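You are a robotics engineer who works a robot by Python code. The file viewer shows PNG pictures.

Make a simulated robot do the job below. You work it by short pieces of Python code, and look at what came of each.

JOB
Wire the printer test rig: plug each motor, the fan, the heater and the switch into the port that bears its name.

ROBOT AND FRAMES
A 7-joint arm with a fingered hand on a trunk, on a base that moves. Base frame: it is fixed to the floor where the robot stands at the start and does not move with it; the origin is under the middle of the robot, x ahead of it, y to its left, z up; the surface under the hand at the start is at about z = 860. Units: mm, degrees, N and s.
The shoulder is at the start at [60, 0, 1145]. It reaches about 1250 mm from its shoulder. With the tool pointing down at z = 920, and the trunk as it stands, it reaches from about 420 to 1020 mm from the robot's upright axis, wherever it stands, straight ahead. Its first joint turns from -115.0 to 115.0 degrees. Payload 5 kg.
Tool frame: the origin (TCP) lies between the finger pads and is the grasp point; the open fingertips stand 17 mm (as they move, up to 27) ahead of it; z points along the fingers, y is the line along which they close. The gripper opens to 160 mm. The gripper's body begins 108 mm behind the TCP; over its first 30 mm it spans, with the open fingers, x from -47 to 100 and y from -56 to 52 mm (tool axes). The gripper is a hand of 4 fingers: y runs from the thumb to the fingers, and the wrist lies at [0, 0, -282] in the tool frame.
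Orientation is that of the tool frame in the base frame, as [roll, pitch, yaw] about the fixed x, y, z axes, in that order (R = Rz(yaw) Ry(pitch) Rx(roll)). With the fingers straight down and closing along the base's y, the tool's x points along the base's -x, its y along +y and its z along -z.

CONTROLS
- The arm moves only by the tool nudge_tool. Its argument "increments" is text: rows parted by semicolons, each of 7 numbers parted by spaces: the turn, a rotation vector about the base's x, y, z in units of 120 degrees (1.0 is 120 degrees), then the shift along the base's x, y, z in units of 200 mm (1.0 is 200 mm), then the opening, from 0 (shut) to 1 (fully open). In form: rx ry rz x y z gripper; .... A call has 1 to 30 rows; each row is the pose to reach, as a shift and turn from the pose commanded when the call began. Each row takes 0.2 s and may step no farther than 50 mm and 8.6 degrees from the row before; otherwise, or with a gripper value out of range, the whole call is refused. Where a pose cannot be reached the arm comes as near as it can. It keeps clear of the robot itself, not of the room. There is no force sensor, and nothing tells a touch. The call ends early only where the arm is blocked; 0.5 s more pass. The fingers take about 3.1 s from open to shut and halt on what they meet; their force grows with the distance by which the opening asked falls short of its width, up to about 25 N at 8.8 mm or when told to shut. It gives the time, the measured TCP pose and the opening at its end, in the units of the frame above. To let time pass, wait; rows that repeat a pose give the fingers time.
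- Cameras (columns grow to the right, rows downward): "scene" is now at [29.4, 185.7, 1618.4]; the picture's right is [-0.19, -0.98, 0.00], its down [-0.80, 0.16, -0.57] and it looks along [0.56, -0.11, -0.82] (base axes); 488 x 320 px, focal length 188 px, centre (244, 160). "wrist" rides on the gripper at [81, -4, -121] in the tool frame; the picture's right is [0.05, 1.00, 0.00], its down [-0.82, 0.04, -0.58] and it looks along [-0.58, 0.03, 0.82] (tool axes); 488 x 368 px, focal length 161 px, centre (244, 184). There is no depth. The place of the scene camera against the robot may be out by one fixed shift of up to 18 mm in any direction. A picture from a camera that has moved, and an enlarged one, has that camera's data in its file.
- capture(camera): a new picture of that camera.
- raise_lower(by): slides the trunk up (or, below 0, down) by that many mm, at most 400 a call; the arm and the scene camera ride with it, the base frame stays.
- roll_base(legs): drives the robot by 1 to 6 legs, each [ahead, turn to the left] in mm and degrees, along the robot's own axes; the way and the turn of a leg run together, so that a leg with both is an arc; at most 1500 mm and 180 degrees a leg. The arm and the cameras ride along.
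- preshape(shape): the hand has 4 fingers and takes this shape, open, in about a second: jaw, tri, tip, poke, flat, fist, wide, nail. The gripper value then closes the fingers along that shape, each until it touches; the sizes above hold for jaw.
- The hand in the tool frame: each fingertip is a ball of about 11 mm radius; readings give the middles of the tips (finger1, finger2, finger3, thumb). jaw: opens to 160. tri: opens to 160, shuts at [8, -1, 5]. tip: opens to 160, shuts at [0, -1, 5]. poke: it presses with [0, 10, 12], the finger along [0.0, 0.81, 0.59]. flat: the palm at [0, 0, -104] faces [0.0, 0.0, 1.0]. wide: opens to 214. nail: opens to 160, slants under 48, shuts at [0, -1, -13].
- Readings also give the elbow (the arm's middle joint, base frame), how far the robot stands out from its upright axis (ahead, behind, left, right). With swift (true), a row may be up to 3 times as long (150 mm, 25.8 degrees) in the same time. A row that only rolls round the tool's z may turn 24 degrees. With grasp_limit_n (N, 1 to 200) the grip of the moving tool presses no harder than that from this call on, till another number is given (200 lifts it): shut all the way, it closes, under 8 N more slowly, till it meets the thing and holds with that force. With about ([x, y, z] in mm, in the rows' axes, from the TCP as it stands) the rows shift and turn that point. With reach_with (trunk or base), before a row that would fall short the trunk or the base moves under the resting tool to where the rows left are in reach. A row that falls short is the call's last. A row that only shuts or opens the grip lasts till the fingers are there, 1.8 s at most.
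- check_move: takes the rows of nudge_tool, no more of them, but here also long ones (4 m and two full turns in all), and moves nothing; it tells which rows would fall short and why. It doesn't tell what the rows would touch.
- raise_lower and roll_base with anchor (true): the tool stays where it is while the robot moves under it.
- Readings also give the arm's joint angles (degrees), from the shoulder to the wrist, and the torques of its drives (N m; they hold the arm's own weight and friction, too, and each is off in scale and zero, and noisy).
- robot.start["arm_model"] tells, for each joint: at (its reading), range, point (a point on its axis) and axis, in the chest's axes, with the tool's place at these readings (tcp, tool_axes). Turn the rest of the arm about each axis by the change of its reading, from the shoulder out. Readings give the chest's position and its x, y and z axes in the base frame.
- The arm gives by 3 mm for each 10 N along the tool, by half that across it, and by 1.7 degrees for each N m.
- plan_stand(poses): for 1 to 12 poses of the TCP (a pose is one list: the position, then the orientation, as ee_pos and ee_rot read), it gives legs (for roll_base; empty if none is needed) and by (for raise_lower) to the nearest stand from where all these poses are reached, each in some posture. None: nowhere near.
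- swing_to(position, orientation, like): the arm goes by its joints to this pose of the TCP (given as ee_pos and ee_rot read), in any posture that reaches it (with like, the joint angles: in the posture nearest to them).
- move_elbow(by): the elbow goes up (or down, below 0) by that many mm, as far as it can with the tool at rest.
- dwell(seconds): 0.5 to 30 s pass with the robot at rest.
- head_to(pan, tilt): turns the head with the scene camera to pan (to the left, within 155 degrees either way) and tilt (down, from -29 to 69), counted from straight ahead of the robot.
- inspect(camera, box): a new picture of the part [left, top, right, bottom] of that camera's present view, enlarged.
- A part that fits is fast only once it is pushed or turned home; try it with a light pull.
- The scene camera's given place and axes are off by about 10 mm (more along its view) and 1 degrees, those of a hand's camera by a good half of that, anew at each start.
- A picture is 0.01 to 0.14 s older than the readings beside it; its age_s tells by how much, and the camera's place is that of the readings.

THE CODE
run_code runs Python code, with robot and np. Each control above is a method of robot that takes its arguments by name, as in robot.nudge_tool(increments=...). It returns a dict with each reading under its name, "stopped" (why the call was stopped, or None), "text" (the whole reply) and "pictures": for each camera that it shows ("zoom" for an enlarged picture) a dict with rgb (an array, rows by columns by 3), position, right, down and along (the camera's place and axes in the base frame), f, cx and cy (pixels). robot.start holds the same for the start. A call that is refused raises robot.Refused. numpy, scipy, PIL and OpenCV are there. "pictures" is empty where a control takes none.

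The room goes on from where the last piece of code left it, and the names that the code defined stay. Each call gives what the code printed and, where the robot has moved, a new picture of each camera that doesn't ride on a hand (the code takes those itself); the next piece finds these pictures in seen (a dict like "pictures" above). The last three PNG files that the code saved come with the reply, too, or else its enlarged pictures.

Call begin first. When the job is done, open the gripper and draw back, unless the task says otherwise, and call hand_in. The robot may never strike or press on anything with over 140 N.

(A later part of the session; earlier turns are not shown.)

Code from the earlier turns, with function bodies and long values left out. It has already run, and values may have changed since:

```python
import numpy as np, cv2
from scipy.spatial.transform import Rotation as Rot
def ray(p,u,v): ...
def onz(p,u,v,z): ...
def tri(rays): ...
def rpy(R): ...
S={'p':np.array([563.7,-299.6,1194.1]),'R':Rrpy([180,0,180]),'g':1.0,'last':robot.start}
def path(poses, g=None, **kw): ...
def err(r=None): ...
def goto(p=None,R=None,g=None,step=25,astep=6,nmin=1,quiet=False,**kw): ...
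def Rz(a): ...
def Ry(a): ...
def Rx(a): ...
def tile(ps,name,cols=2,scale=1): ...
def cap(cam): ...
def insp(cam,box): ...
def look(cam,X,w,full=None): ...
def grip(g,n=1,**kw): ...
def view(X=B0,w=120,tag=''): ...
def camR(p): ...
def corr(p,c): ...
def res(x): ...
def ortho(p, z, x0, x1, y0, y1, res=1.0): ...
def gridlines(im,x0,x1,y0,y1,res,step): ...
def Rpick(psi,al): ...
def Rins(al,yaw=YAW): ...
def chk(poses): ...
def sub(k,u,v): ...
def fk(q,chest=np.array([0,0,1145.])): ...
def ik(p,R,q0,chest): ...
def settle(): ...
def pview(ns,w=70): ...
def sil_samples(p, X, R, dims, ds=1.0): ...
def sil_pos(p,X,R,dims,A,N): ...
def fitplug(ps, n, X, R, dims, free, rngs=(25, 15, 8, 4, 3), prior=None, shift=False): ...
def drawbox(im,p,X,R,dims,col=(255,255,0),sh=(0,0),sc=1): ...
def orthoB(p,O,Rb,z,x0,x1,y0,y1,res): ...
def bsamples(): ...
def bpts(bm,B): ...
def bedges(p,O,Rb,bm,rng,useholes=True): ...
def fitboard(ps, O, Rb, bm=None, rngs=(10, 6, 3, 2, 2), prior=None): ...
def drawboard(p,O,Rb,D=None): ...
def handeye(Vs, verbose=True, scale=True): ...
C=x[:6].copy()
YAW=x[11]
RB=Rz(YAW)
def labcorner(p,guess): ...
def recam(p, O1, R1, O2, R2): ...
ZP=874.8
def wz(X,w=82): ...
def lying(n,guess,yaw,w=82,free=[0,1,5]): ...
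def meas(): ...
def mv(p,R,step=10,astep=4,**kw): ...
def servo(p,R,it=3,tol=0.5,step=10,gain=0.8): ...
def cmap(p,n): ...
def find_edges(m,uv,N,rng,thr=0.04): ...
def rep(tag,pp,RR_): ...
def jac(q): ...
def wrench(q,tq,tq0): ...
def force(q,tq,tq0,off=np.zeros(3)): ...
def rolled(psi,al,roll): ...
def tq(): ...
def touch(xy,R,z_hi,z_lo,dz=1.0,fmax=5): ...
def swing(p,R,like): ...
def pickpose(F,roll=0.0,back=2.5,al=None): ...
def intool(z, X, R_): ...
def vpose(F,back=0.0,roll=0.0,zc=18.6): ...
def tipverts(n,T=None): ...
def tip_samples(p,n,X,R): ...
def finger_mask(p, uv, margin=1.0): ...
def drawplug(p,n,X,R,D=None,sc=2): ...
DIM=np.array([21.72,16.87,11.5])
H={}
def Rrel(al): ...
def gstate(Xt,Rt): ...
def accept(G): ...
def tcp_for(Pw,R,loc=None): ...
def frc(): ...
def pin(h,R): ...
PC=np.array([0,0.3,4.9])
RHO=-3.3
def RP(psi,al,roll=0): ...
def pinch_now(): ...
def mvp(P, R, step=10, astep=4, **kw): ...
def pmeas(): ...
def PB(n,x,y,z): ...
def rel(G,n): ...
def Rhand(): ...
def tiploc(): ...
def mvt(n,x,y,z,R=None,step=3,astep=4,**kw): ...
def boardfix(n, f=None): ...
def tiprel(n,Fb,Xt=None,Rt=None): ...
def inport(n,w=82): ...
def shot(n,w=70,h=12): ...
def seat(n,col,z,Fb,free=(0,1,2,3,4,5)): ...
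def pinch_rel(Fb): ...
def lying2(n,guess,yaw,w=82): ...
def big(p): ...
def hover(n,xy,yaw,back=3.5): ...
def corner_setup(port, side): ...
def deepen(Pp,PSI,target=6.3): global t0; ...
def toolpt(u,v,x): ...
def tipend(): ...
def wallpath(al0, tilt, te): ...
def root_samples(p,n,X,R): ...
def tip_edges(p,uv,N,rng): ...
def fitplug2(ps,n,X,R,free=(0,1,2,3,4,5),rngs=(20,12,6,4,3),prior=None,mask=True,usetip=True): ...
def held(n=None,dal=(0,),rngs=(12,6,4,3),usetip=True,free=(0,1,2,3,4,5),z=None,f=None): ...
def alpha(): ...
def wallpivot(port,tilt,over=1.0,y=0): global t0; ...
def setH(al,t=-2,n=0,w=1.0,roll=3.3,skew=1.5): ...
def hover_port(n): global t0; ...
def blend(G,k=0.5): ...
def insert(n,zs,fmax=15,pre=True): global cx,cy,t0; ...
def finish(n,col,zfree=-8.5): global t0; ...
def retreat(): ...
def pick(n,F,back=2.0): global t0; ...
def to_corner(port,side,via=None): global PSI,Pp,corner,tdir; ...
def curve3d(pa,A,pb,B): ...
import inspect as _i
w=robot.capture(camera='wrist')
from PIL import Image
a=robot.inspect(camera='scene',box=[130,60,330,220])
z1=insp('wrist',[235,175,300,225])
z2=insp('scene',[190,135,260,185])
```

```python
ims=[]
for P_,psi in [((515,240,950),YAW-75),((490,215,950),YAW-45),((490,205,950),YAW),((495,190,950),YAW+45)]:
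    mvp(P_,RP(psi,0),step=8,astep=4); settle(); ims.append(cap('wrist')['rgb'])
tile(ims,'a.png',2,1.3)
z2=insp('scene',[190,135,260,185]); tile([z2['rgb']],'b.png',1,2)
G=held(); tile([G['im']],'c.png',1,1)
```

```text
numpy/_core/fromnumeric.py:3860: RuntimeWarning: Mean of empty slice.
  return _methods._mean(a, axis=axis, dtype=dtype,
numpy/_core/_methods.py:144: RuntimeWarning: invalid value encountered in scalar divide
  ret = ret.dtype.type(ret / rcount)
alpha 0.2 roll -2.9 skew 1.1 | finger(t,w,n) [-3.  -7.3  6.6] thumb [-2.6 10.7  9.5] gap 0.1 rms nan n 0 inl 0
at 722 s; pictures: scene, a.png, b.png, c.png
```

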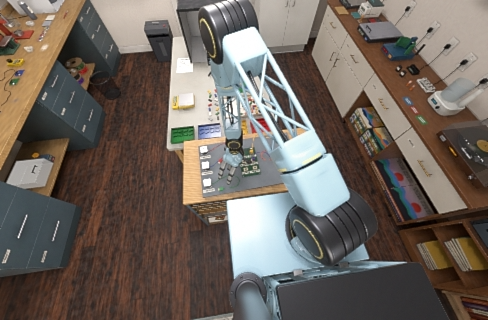

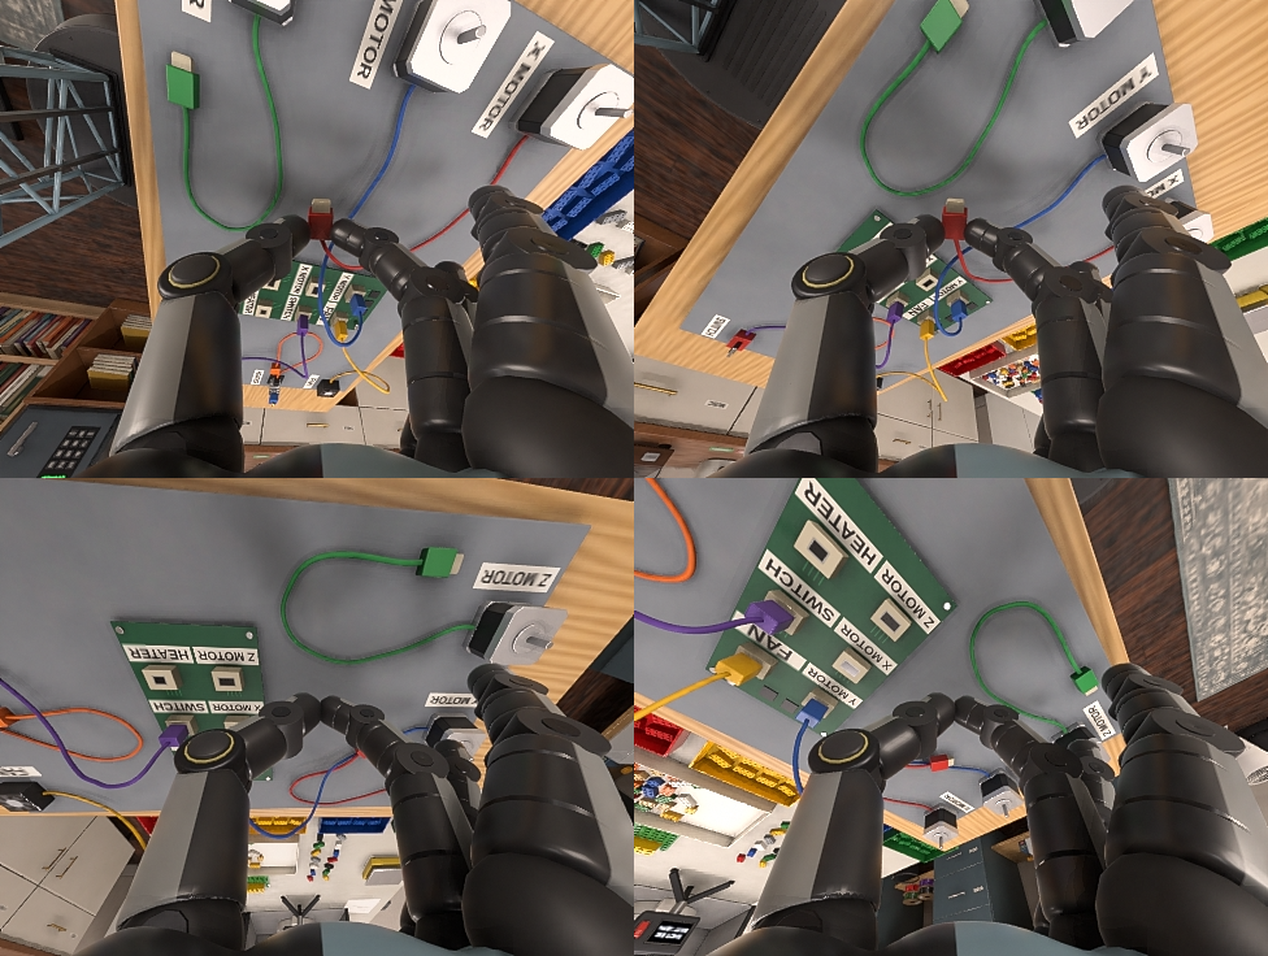

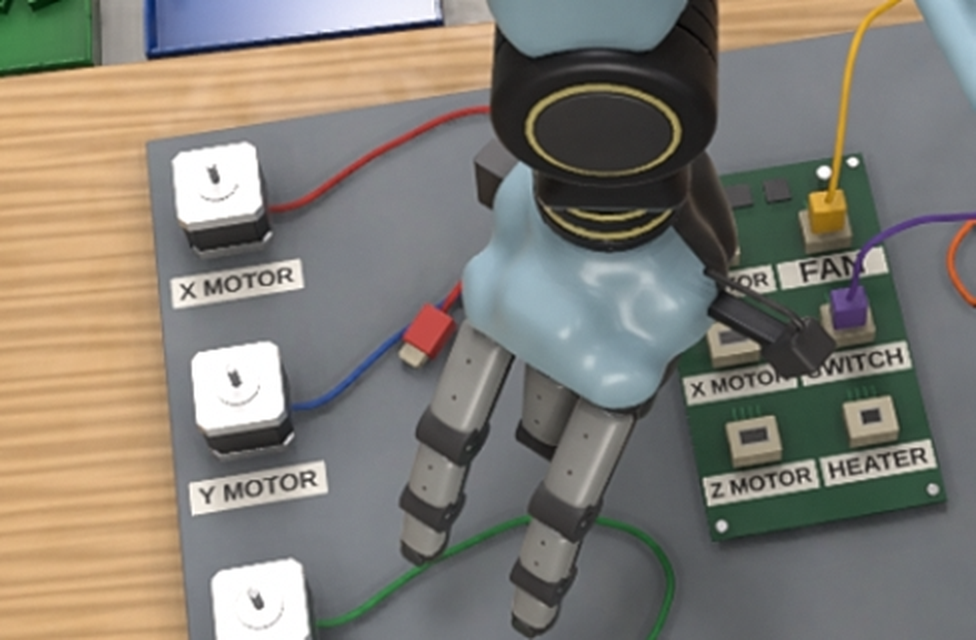

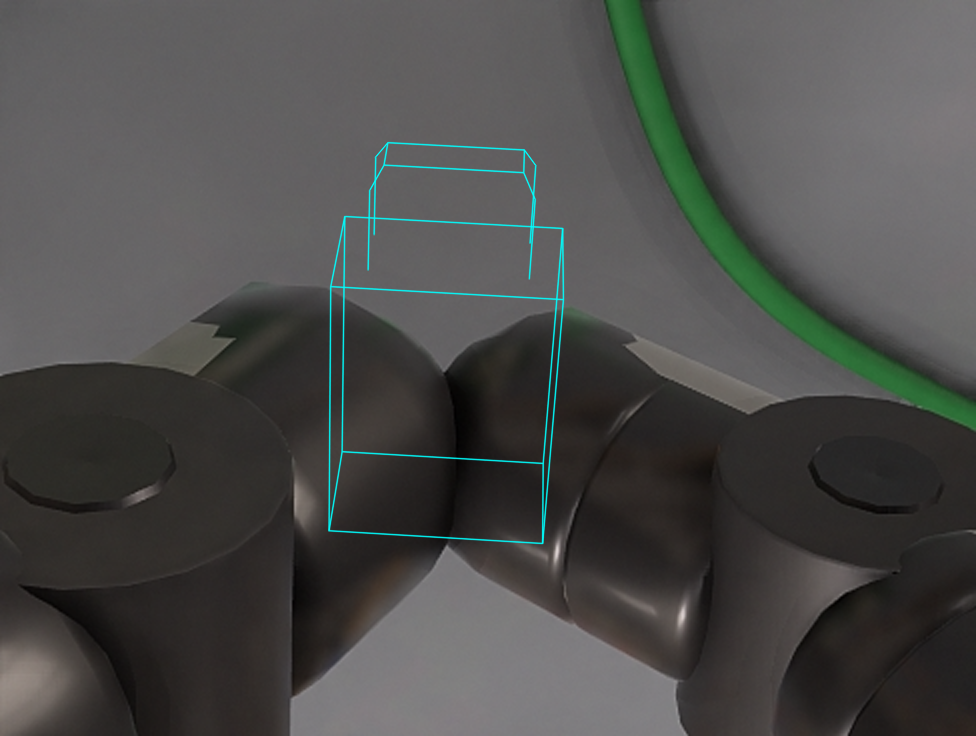

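```python
grip(0.2,2)
mvp((495,190,1020),RP(YAW+45,0),step=15)
mvp((540,230,1020),RP(YAW+90,0),step=15,astep=6); settle()
f1=cap('wrist'); z1=insp('wrist',[144,100,344,290])
tile([f1['rgb'],z1['rgb']],'a.png',2,1.5)
z2=insp('scene',[190,135,260,185]); tile([z2['rgb']],'b.png',1,2)
```

```text
gap 31.8 [[29.7, 124.2, -14.5], [0.2, 26.1, 5.4], [-29.9, 124.5, -15.5], [-0.8, -28.6, 4.6]]
at 727 s; pictures: scene, a.png, b.png
```

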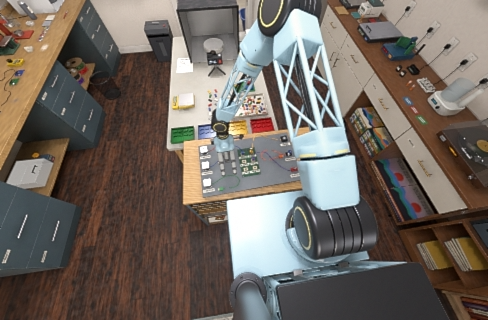

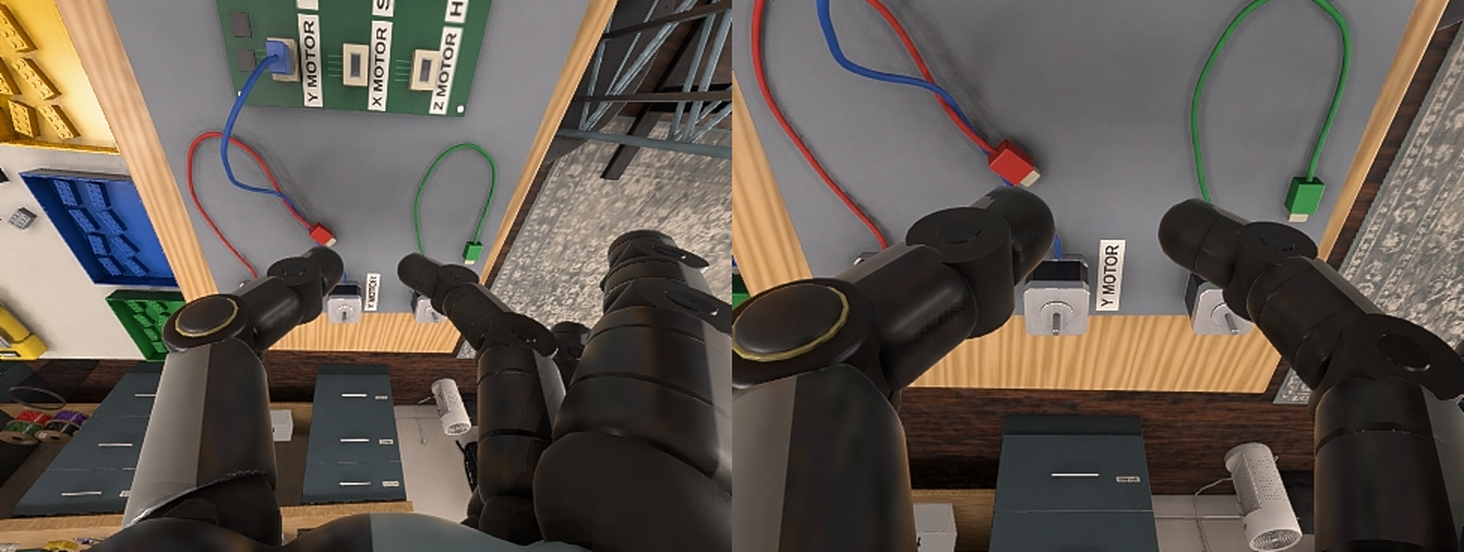

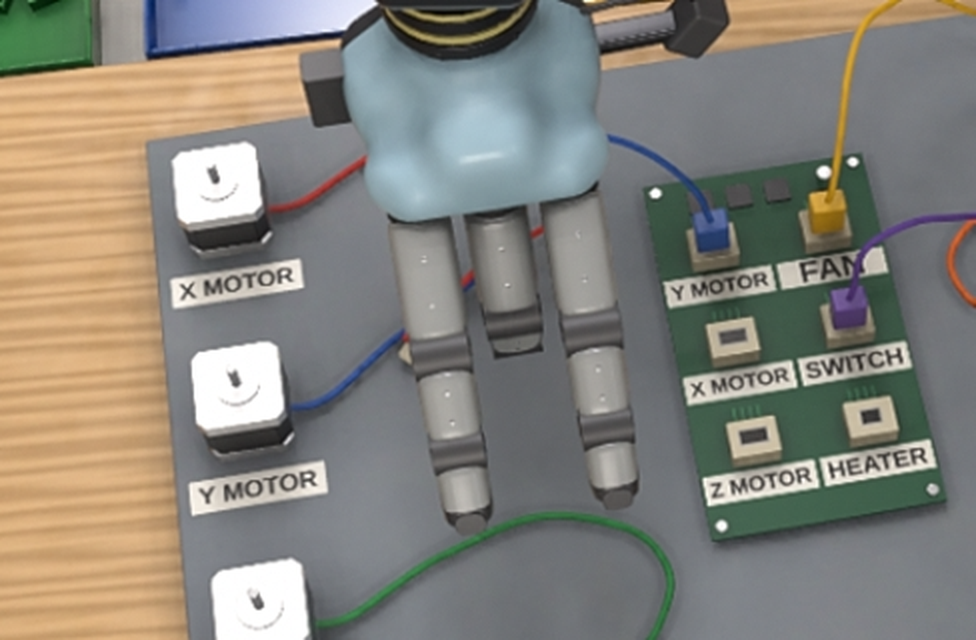

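```python
z1=insp('wrist',[110,70,250,175])
mvp((580,300,1010),RP(YAW+90,0),step=15,astep=6); settle()
f2=cap('wrist'); z2=insp('wrist',[160,20,330,150])
tile([z1['rgb'],z2['rgb']],'a.png',2,1.5); tile([f2['rgb']],'b.png',1,2)
```

```text
at 729 s; pictures: scene, a.png, b.png
```

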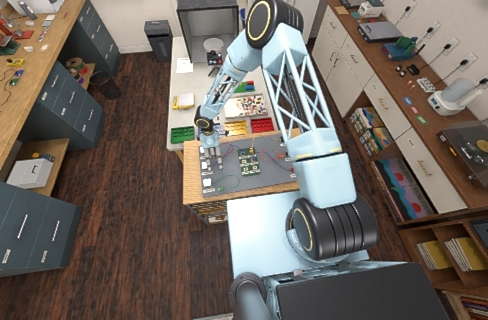

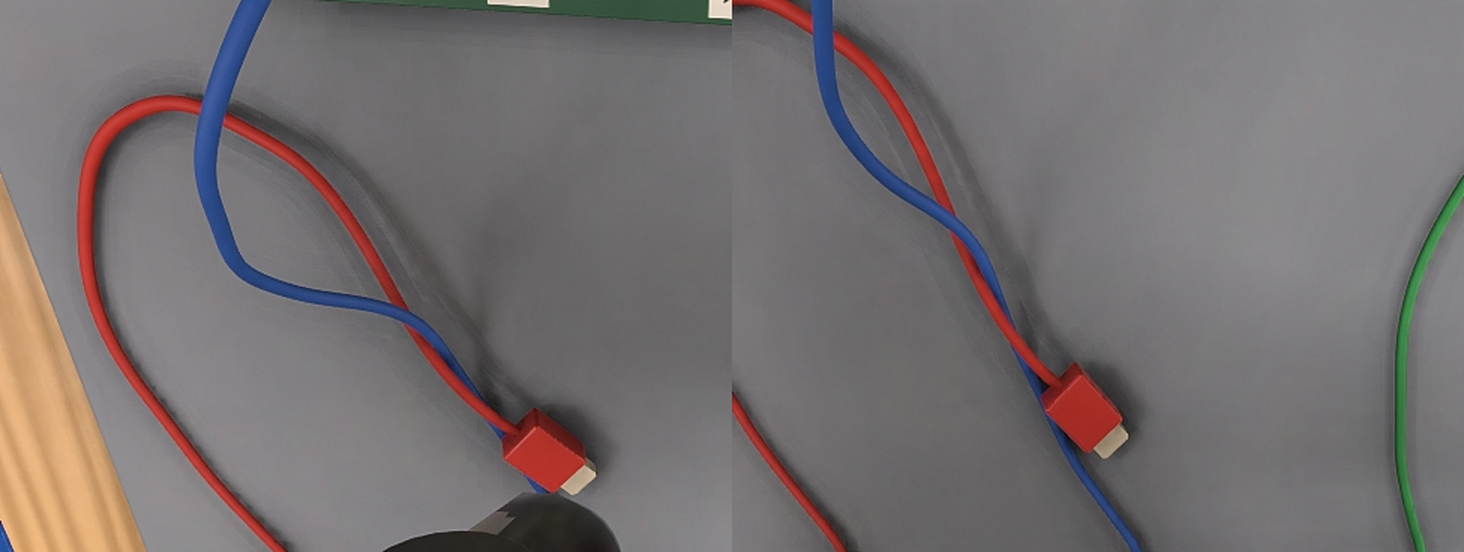

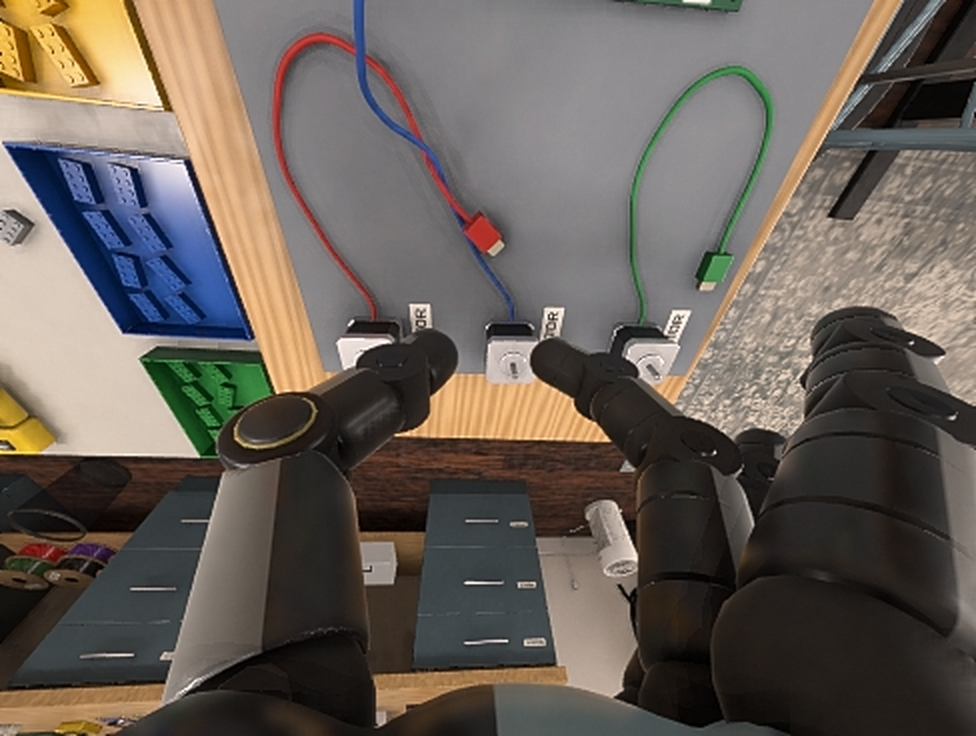

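```python
def px(L,off=0): return [((u-off)/1.5,v/1.5) for u,v in L]
blueA=px([(255,0),(232,55),(215,105),(205,160),(214,215),(238,265),(285,290),(340,300),(400,313),(432,335),(470,385),(505,437),(542,492)])
blueB=px([(822,5),(823,50),(833,108),(865,160),(900,188),(945,215),(975,248),(1010,325),(1038,395),(1075,465),(1135,548)],732)
print(curve3d(z1,blueA,z2,blueB).round(0))
redA=px([(280,550),(215,480),(150,400),(105,325),(86,240),(90,170),(115,120),(170,102),(230,122),(300,163),(355,230),(400,300),(425,345),(465,392),(510,430)])
redB=px([(770,4),(840,42),(890,95),(920,150),(945,205),(975,275),(1010,335),(1055,383)],732)
print(curve3d(z1,redA,z2,redB).round(0))
print(np.array([onz(z1,u,v,ZP+1.6) for u,v in redA]).round(0))
X0=onz(z2,(1083-732)/1.5,410/1.5,ZP+8); print(X0)
za=look('wrist',X0,82); za['tips']=S['last']['fingertips']; z1['tips']=za['tips']
F=fitplug2([za],'red',X0,Rz(128),free=(0,1,5),rngs=(30,20,12,6,4))
F=fitplug2([za,z1],'red',F['X'],F['R'],rngs=(12,6,4,3),mask=False)
print(F['X'],rpy(F['R']),F['rms'],F['n'],F['inl'])
tile([drawplug(za,'red',F['X'],F['R'],F['D'][0])],'a.png',1,1)
```

```text
[[637. 195. 962.   0.]
 [640. 200. 954.   0.]
 [641. 208. 945.   0.]
 [638. 215. 934.   0.]
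 [632. 220. 922.   0.]
 [622. 224. 914.   0.]
 [615. 231. 903.   0.]
 [606. 251. 889.   0.]
 [596. 273. 882.   0.]
 [582. 295. 882.   1.]
 [572. 287. 930.  19.]]
[[ 630.  203. 1017.    0.]
 [ 650.  191.  893.    0.]
 [ 638.  200.  896.    0.]
 [ 631.  211.  894.    0.]
 [ 625.  222.  893.    0.]
 [ 616.  238.  895.    0.]
 [ 605.  253.  894.    0.]
 [ 591.  266.  895.    1.]]
[[678. 327. 876.]
 [694. 300. 876.]
 [708. 272. 876.]
 [715. 248. 876.]
 [713. 223. 876.]
 [706. 204. 876.]
 [696. 191. 876.]
 [680. 185. 876.]
 [666. 189. 876.]
 [649. 197. 876.]
 [637. 214. 876.]
 [626. 233. 876.]
 [620. 247. 876.]
 [608. 261. 876.]
 [594. 274. 876.]]
[579.96 276.1  882.8 ]
[581.24 274.54 889.45] [ -5.75  12.64 137.66] 0.6818962822879026 138 103
at 729 s; pictures: a.png
```

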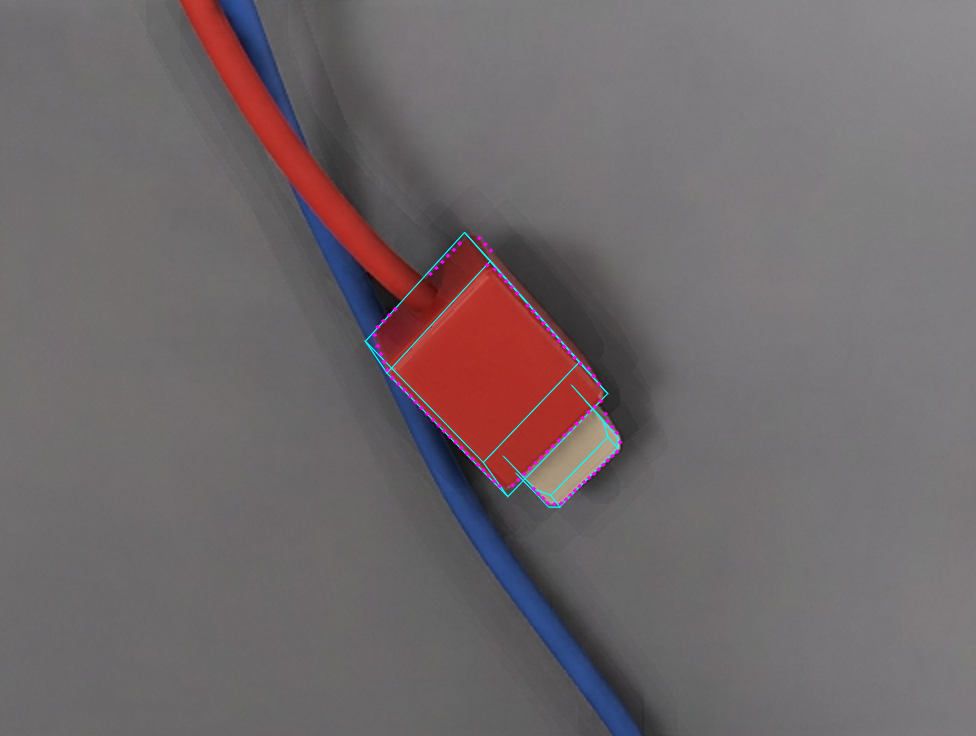

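```python
Xp=F['X'].copy(); views=[]
for P_,psi,al in [((585,275,1010),YAW+30,0),((585,265,985),YAW-10,0),((590,262,975),-42,0),((575,280,975),-42,0)]:
    mvp(P_,RP(psi,al),step=12,astep=6); settle(); z,f=wz(Xp,70); z['tips']=S['last']['fingertips']; views.append(z)
Fs=fitplug2(views,'red',F['X'],F['R'],rngs=(30,20,12,6,4,3))
print(Fs['X'],rpy(Fs['R']),Fs['rms'],Fs['n'],Fs['inl'])
tile([drawplug(v,'red',Fs['X'],Fs['R'],d) for v,d in zip(views,Fs['D'])],'a.png',2,0.7)
tile([f['rgb']],'b.png',1,2)
print(DIM,PC,RHO)
```

```text
[584.42 274.74 884.03] [ -1.47  13.32 137.74] 0.820905038798704 446 237
[21.72 16.87 11.5 ] [0.  0.3 4.9] -3.3
at 737 s; pictures: scene, a.png, b.png
```

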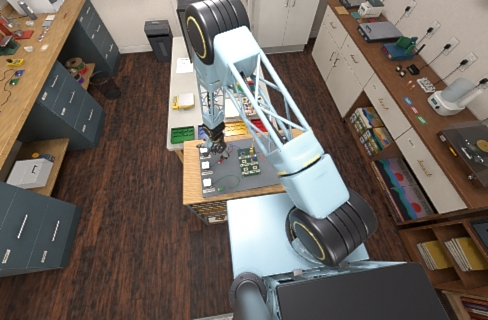

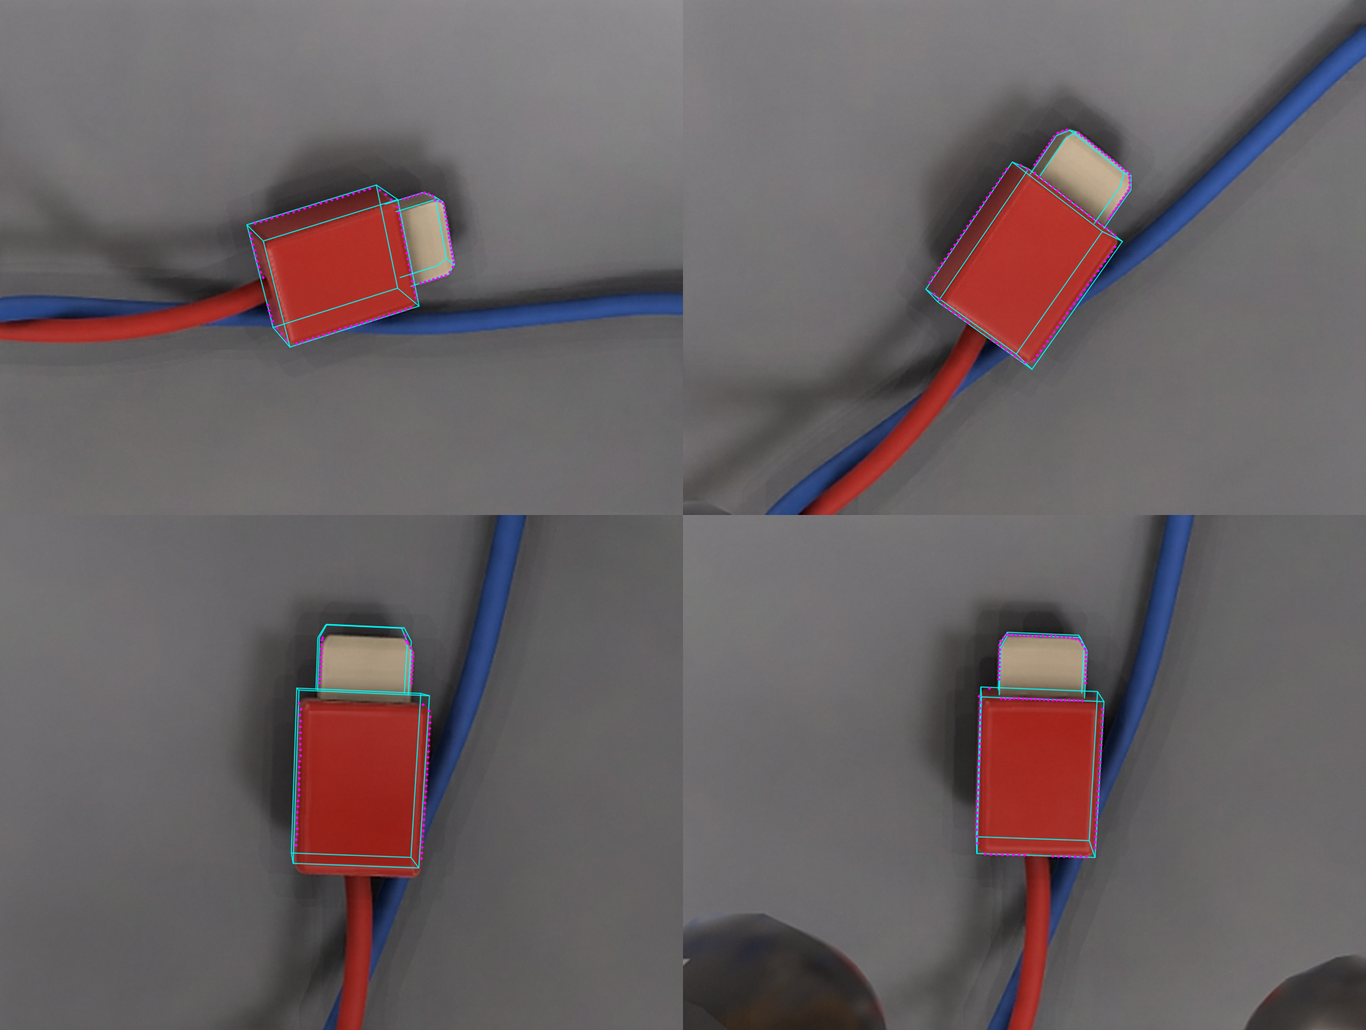

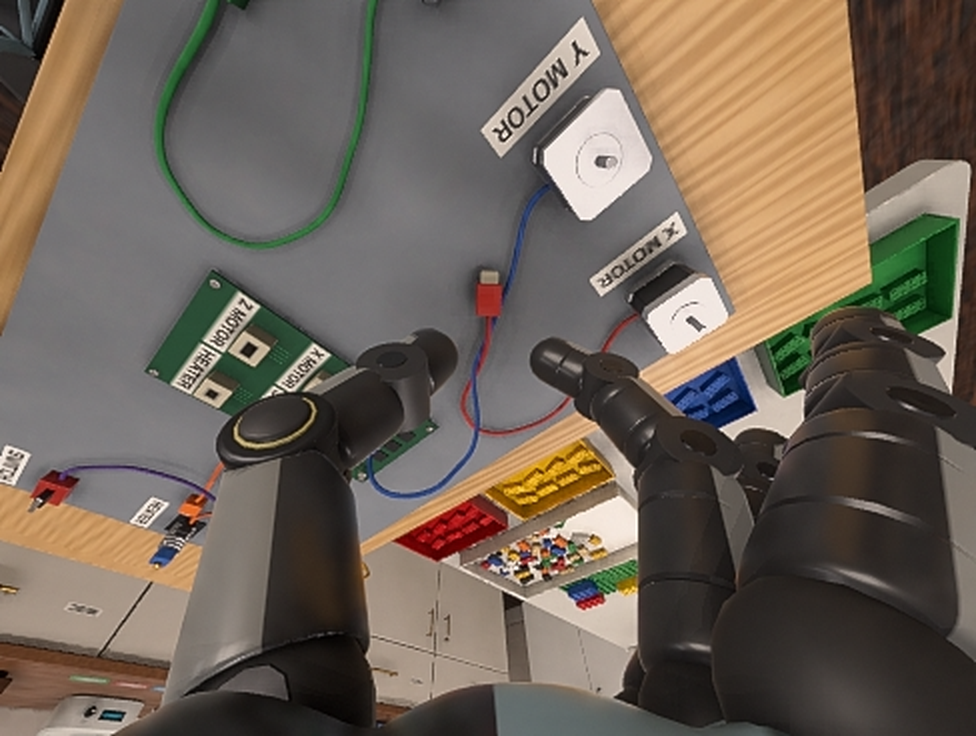

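```python
zA=look('wrist',np.array([668,372,905.]),90); zA=corr(zA,C) 
mvp((625,300,990),RP(-42,0),step=12); settle()
zB,fB=wz(np.array([668,372,905.]),110)
tile([zA['rgb'],zB['rgb']],'a.png',2,1.5)
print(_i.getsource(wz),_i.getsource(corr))
```

```text
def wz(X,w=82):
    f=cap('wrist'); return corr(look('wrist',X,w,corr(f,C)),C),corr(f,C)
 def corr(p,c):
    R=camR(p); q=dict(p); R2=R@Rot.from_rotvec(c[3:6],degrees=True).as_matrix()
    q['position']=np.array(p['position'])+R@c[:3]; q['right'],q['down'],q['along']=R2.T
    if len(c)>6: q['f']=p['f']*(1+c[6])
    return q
at 739 s; pictures: scene, a.png
```

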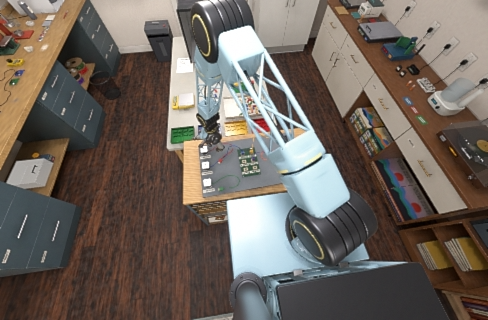

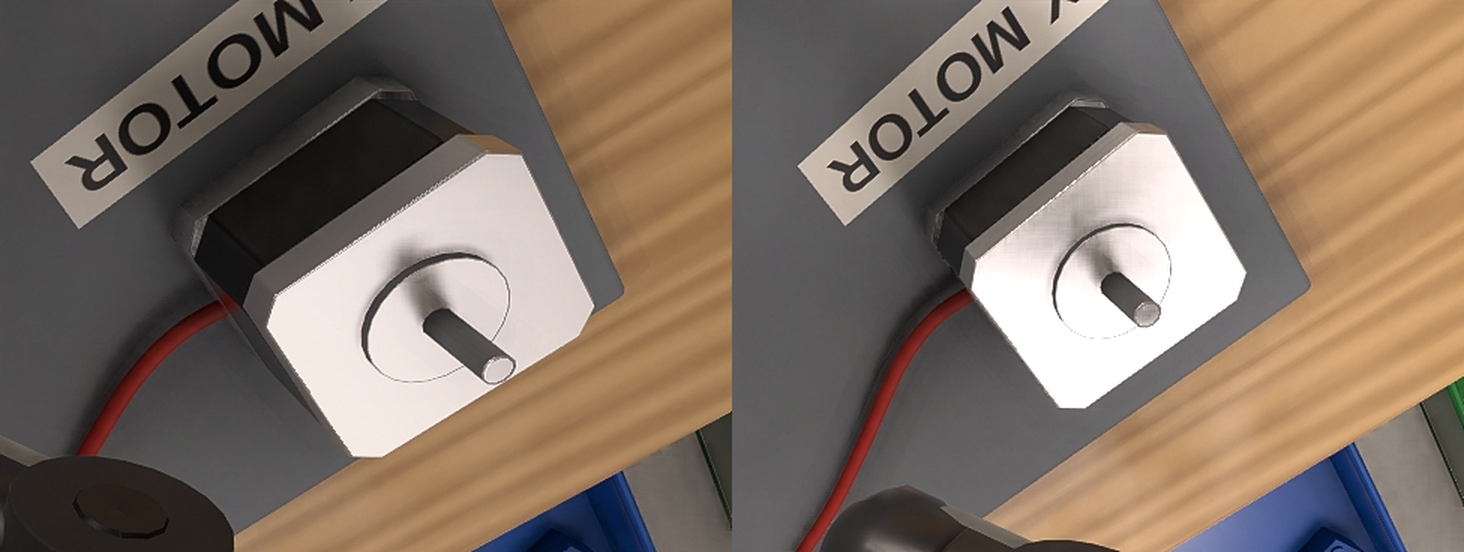

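```python
A=px([(275,296),(267,330),(352,457),(380,456),(580,337),(594,305),(522,155),(487,154),(498,370)])
B=px([(975,262),(972,290),(1060,407),(1085,408),(1237,299),(1246,272),(1168,136),(1138,134),(1147,314)],732)
MP=[]
for a,b in zip(A,B):
    X_,e_=tri([ray(zA,*a),ray(zB,*b)]); MP.append(X_); print(X_.round(1),np.round(e_,2))
MP=np.array(MP); mc=MP[:8].mean(0); print(mc)
def dmotor(q):
    d=RB.T@(q-mc); h=np.array([abs(d[0])-21.2,abs(d[1])-21.2,d[2]]); return np.linalg.norm(np.maximum(h,0))
for roll in (0,3,5,7):
    R=RP(-42.3,0,roll); P=np.array([586.3,273,889+roll*0.3]); p=P-R@PC
    print(roll,[[round(dmotor(p+R@[sx,y,z])-11,1) for sx in (30,-30)] for y,z in ((124,-15),(113,-5),(101,2))],(p+R@[0,124,-15]).round(0),(p+R@[0,16,6]).round(1),(p+R@[0,-20,4.5]).round(1))
```

```text
[645.7 353.3 915.2] [0.33 0.33]
[649.5 350.  916.3] [0.53 0.53]
[682.6 351.6 915.6] [0.53 0.53]
[687.1 355.6 914.1] [0.47 0.47]
[683.4 388.2 917.2] [0.5 0.5]
[680.2 392.  915.9] [0.39 0.39]
[648.3 390.8 915.1] [0.32 0.32]
[644.4 386.7 915.4] [0.36 0.36]
[664.7 370.9 933.7] [0.42 0.42]
[665.17 371.02 915.59]
0 [[np.float64(-10.6), np.float64(-2.7)], [np.float64(-6.7), np.float64(4.0)], [np.float64(1.4), np.float64(12.2)]] [669. 363. 916.] [596.9 284.6 888.8] [572.6 258.  888.2]
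3 [[np.float64(-3.3), np.float64(0.8)], [np.float64(-6.0), np.float64(4.7)], [np.float64(1.9), np.float64(12.6)]] [668. 362. 923.] [596.9 284.6 890.5] [572.7 258.  888.1]
5 [[np.float64(1.4), np.float64(4.8)], [np.float64(-5.3), np.float64(5.4)], [np.float64(2.2), np.float64(13.0)]] [667. 361. 928.] [596.9 284.6 891.7] [572.7 258.1 888. ]
7 [[np.float64(6.2), np.float64(9.2)], [np.float64(-2.7), np.float64(6.8)], [np.float64(2.7), np.float64(13.5)]] [666. 360. 933.] [596.8 284.6 892.8] [572.8 258.2 887.9]
at 739 s; pictures: none, as the robot has not moved
```

```python
R=RP(-38.5,0,6)
Fr=dict(Fs); Fr['X']=Fs['X'].copy(); Fr['X'][2]=883.2
def ptarget(Fr,back=2.2):
    P=Fr['X']-Fr['R'][:,0]*back; P[2]=890.2; return P
P=ptarget(Fr); mvp(P+[0,0,80],R,step=12); mvp(P+[0,0,30],R,step=10); settle()
z,f=wz(Fr['X'],82); z['tips']=S['last']['fingertips']
F1=fitplug2([z],'red',Fr['X'],Fr['R'],free=(0,1,5),rngs=(25,12,6,4,3)); print(F1['X'],rpy(F1['R']),F1['rms'],F1['inl'])
P=ptarget(F1); mvp(P+[0,0,12],R,step=6); settle()
z,f=wz(F1['X'],82); z['tips']=S['last']['fingertips']
F2=fitplug2([z],'red',F1['X'],F1['R'],rngs=(20,12,6,4,3),prior=lambda X2,R2:np.r_[1.0*(X2[2]-883.2),0.3*Rot.from_matrix(Fs['R'].T@R2).as_rotvec(degrees=True)[:2]]); print(F2['X'],rpy(F2['R']),F2['rms'],F2['inl'],intool(z,F2['X'],F2['R'])[0])
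tile([drawplug(z,'red',F2['X'],F2['R'],F2['D'][0]),big(f['rgb']) if False else cv2.resize(f['rgb'],(976,736))],'a.png',2,0.75)
z2=insp('scene',[190,135,260,185]); tile([z2['rgb']],'b.png',1,2)
```

```text
[583.27 276.38 882.75] [ -1.45  13.32 137.83] 0.7573171281828609 121
[584.62 275.13 882.37] [ -0.66  13.63 137.49] 0.17311079545342514 138 [ 0.57 -2.13 23.49]
at 744 s; pictures: scene, a.png, b.png
```

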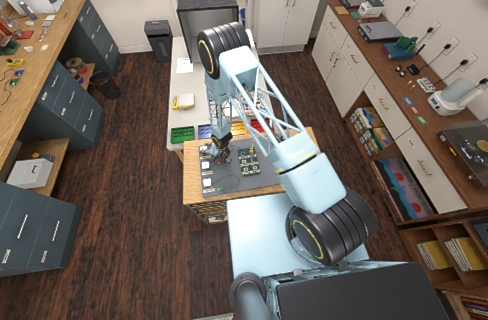

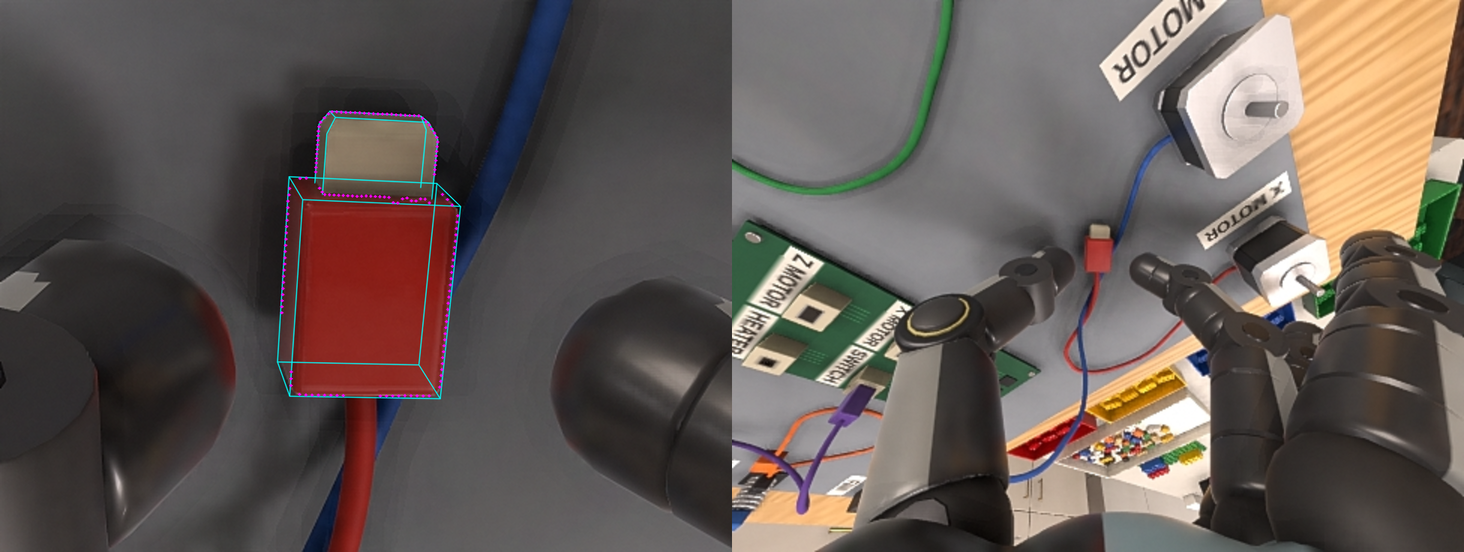

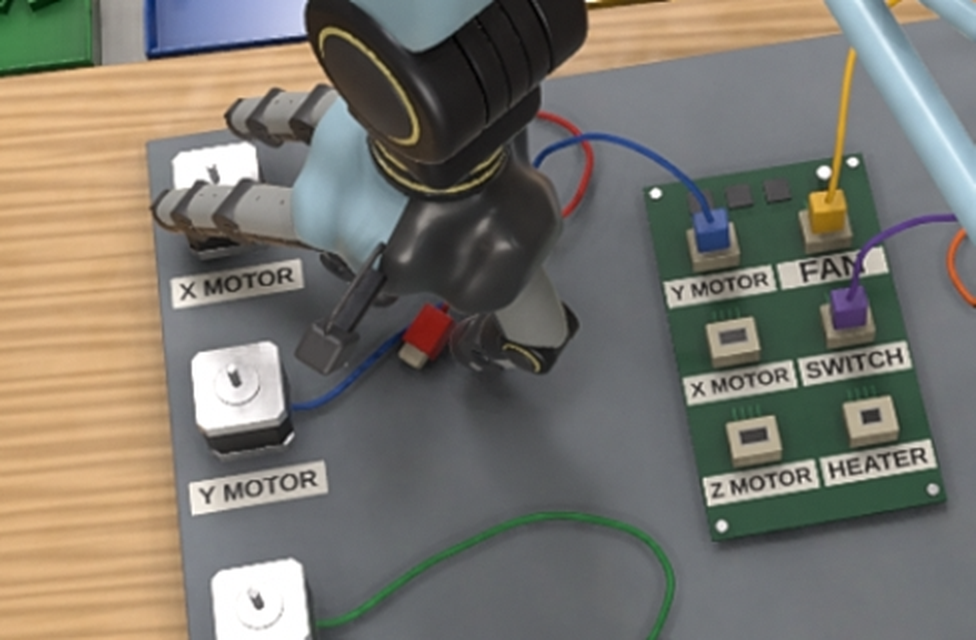

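```python
P=pinch_now()-[0,0,12]; print(P)
mvp(P+[0,0,4],R); grip(0.16,2); settle(); t0=tq()
for dz in np.arange(2.4,-4.5,-0.6):
    mvp(P+[0,0,dz],R); Fz=frc(); print(round(dz,1),Fz,pmeas()-P)
    if Fz[2]>2.8: break
z,f=wz(F2['X'],82); z['tips']=S['last']['fingertips']
F3=fitplug2([z],'red',F2['X'],F2['R'],rngs=(20,12,6,4,3),prior=lambda X2,R2:np.r_[0.5*(X2[2]-882.8),0.2*Rot.from_matrix(Fs['R'].T@R2).as_rotvec(degrees=True)[:2]])
H['n']='red'; H['Xt'],H['Rt']=intool(z,F3['X'],F3['R']); print(gstate(H['Xt'],H['Rt']))
tile([drawplug(z,'red',F3['X'],F3['R'],F3['D'][0]),cv2.resize(f['rgb'],(976,736))],'a.png',2,0.75)
```

```text
[584.86 274.94 890.2 ]
gap 25.1 [[30.3, 124.4, -14.5], [-0.2, 21.9, 6.2], [-30.2, 124.0, -14.5], [-0.4, -25.9, 3.4]]
2.4 [ 0.11 -0.2  -0.24] [0.22 0.03 3.42]
1.8 [ 0.73 -0.47  2.89] [ 0.02 -0.67  2.62]
alpha 14.5 roll 9.7 skew -1.7 | finger(t,w,n) [ -2.  -21.5  12.5] thumb [-4.  26.4  6.3] gap 24.9
at 747 s; pictures: scene, a.png
```

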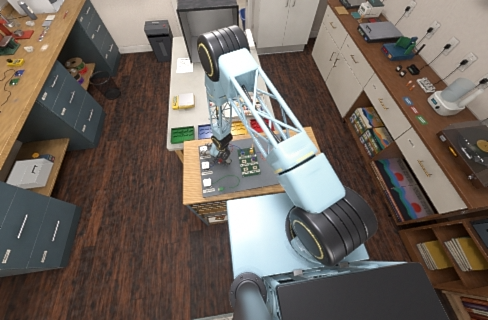

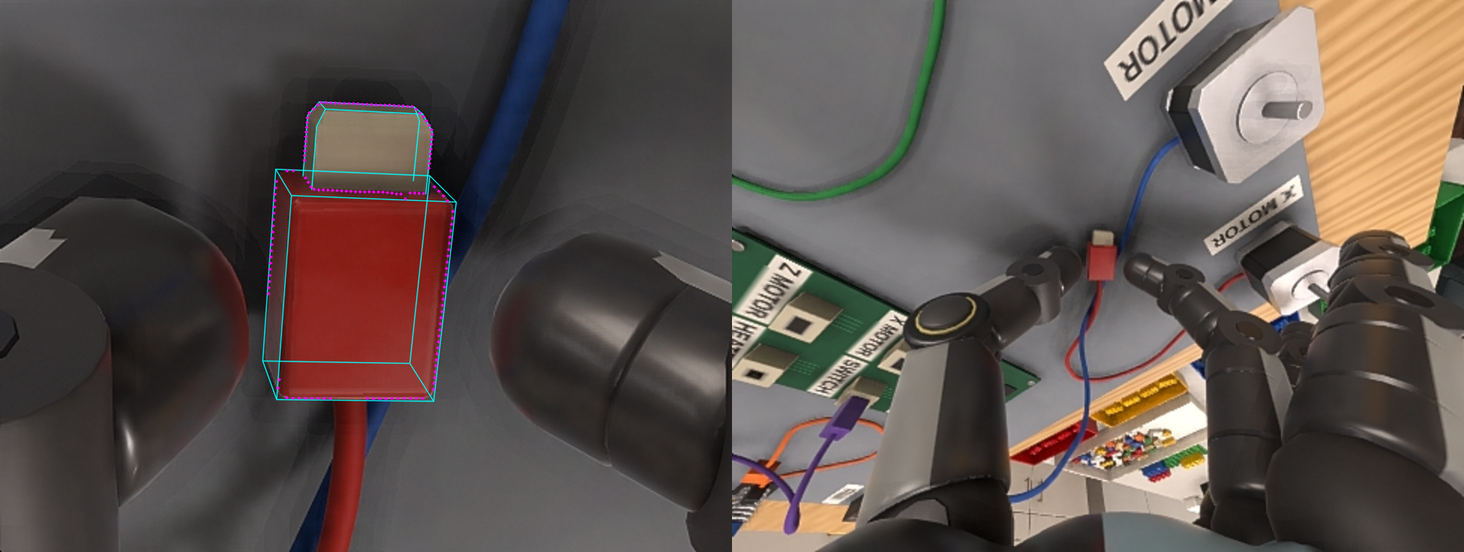

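```python
P0=P+[0,0,2.0]; mvp(P0,R); grip(0.0,1,grasp_limit_n=3); G=held(); ims=[G['im']]
u=R[:,1]*[1,1,0]; u/=np.linalg.norm(u)
mvp(P0-u*25+[0,0,0.5],R,step=3); settle(); G=held(); ims.append(G['im']); print(G['X'],rpy(G['R']),S['last']['fingertips'])
tile(ims,'a.png',2,0.75); tile([G['f']['rgb']],'b.png',1,2)
```

```text
gap 12.0 [[30.3, 116.8, -8.7], [-0.1, 15.6, 7.3], [-30.0, 117.6, -8.7], [-0.4, -20.6, 4.4]]
alpha 12.6 roll 12.1 skew -1.7 | finger(t,w,n) [ -1.8 -13.9  11.6] thumb [-3.3 21.9  6. ] gap 12.0 rms 0.20 n 114 inl 108
alpha 11.5 roll 13.6 skew -1.7 | finger(t,w,n) [ -1.7 -13.4  11.9] thumb [-3.1 20.6  5.7] gap 13.3 rms 0.22 n 114 inl 106
[568.81 254.21 883.12] [  3.66  10.83 137.97] [[30.1, 110.4, -4.0], [0.5, 15.8, 6.1], [-30.0, 113.4, -4.7], [-0.1, -18.8, 4.4]]
at 752 s; pictures: scene, a.png, b.png
```

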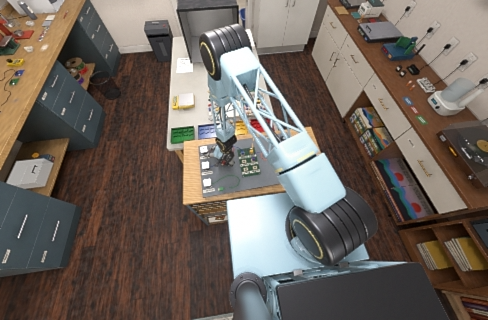

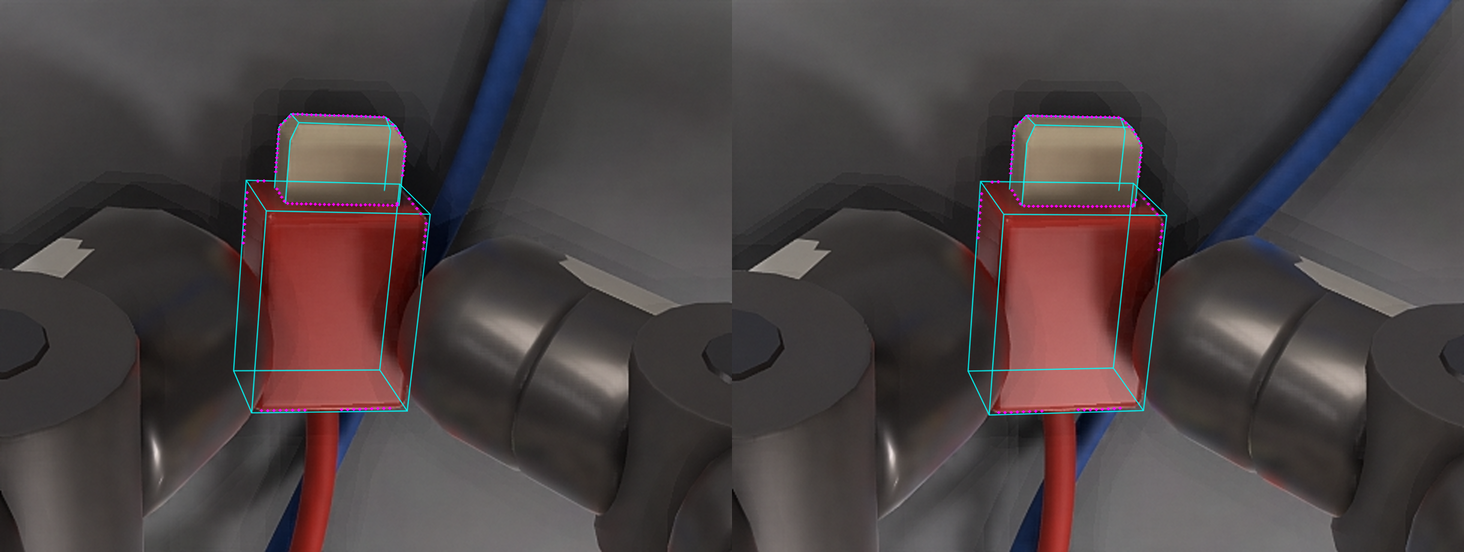

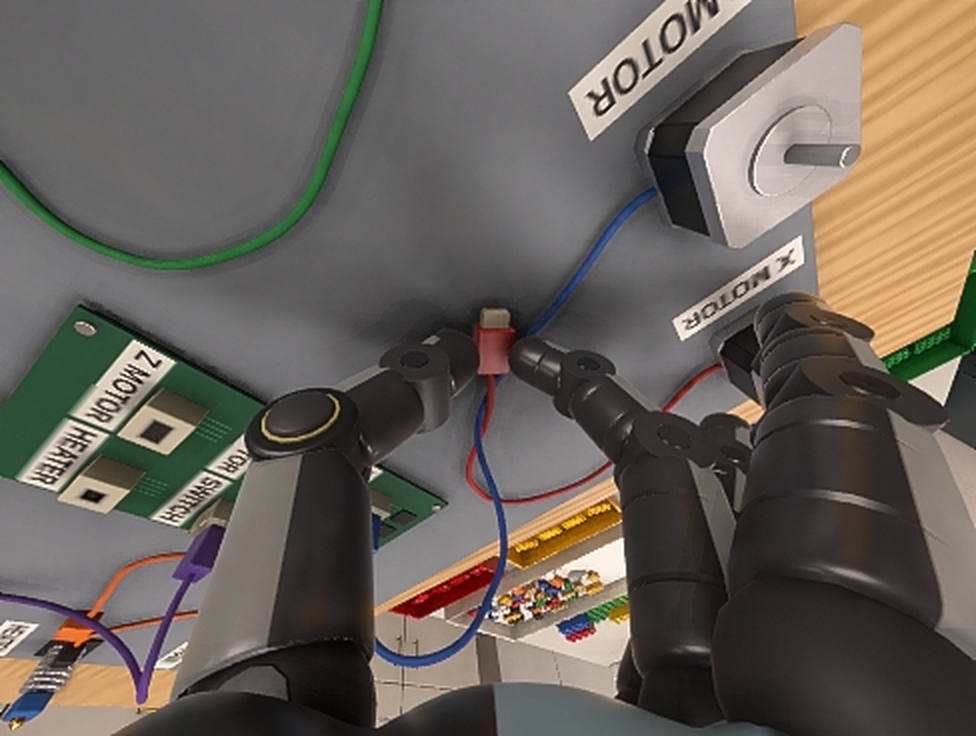

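```python
Xg,Rg_=G['X'].copy(),G['R'].copy()
grip(0.18,2); P1=pinch_now()
R=RP(-40,0,-1.5); mvp(P1+[0,0,6],R,step=3,astep=2); settle()
z,f=wz(Xg,82); z['tips']=S['last']['fingertips']
F3=fitplug2([z],'red',Xg,Rg_,rngs=(40,20,12,6,4,3),prior=lambda X2,R2:np.r_[0.5*(X2[2]-882.8),0.1*Rot.from_matrix(Rg_.T@R2).as_rotvec(degrees=True)[:2]])
H['Xt'],H['Rt']=intool(z,F3['X'],F3['R']); print(F3['X'],rpy(F3['R']),F3['inl'],H['Xt'],gstate(H['Xt'],H['Rt']))
p=S['p']; print([[round(dmotor(p-[0,0,7]+R@[sx,y,z_])-11,1) for sx in (30,-30)] for y,z_ in ((124,-15),(113,-5),(101,2))])
tile([drawplug(z,'red',F3['X'],F3['R'],F3['D'][0]),cv2.resize(f['rgb'],(976,736))],'a.png',2,0.75)
```

```text
gap 31.7 [[30.1, 122.2, -12.7], [0.2, 24.8, 6.6], [-29.7, 124.2, -14.6], [0.0, -29.3, 3.8]]
[571.79 255.1  882.32] [  0.14  11.46 146.22] 154 [-2.69  1.92 21.4 ] alpha 11.4 roll 0.7 skew 6.7 | finger(t,w,n) [ -3.1 -22.5  16.1] thumb [ 2.7 30.2 17.4] gap 28.0
[[np.float64(7.6), np.float64(8.7)], [np.float64(14.9), np.float64(16.6)], [np.float64(22.8), np.float64(25.3)]]
at 755 s; pictures: scene, a.png
```

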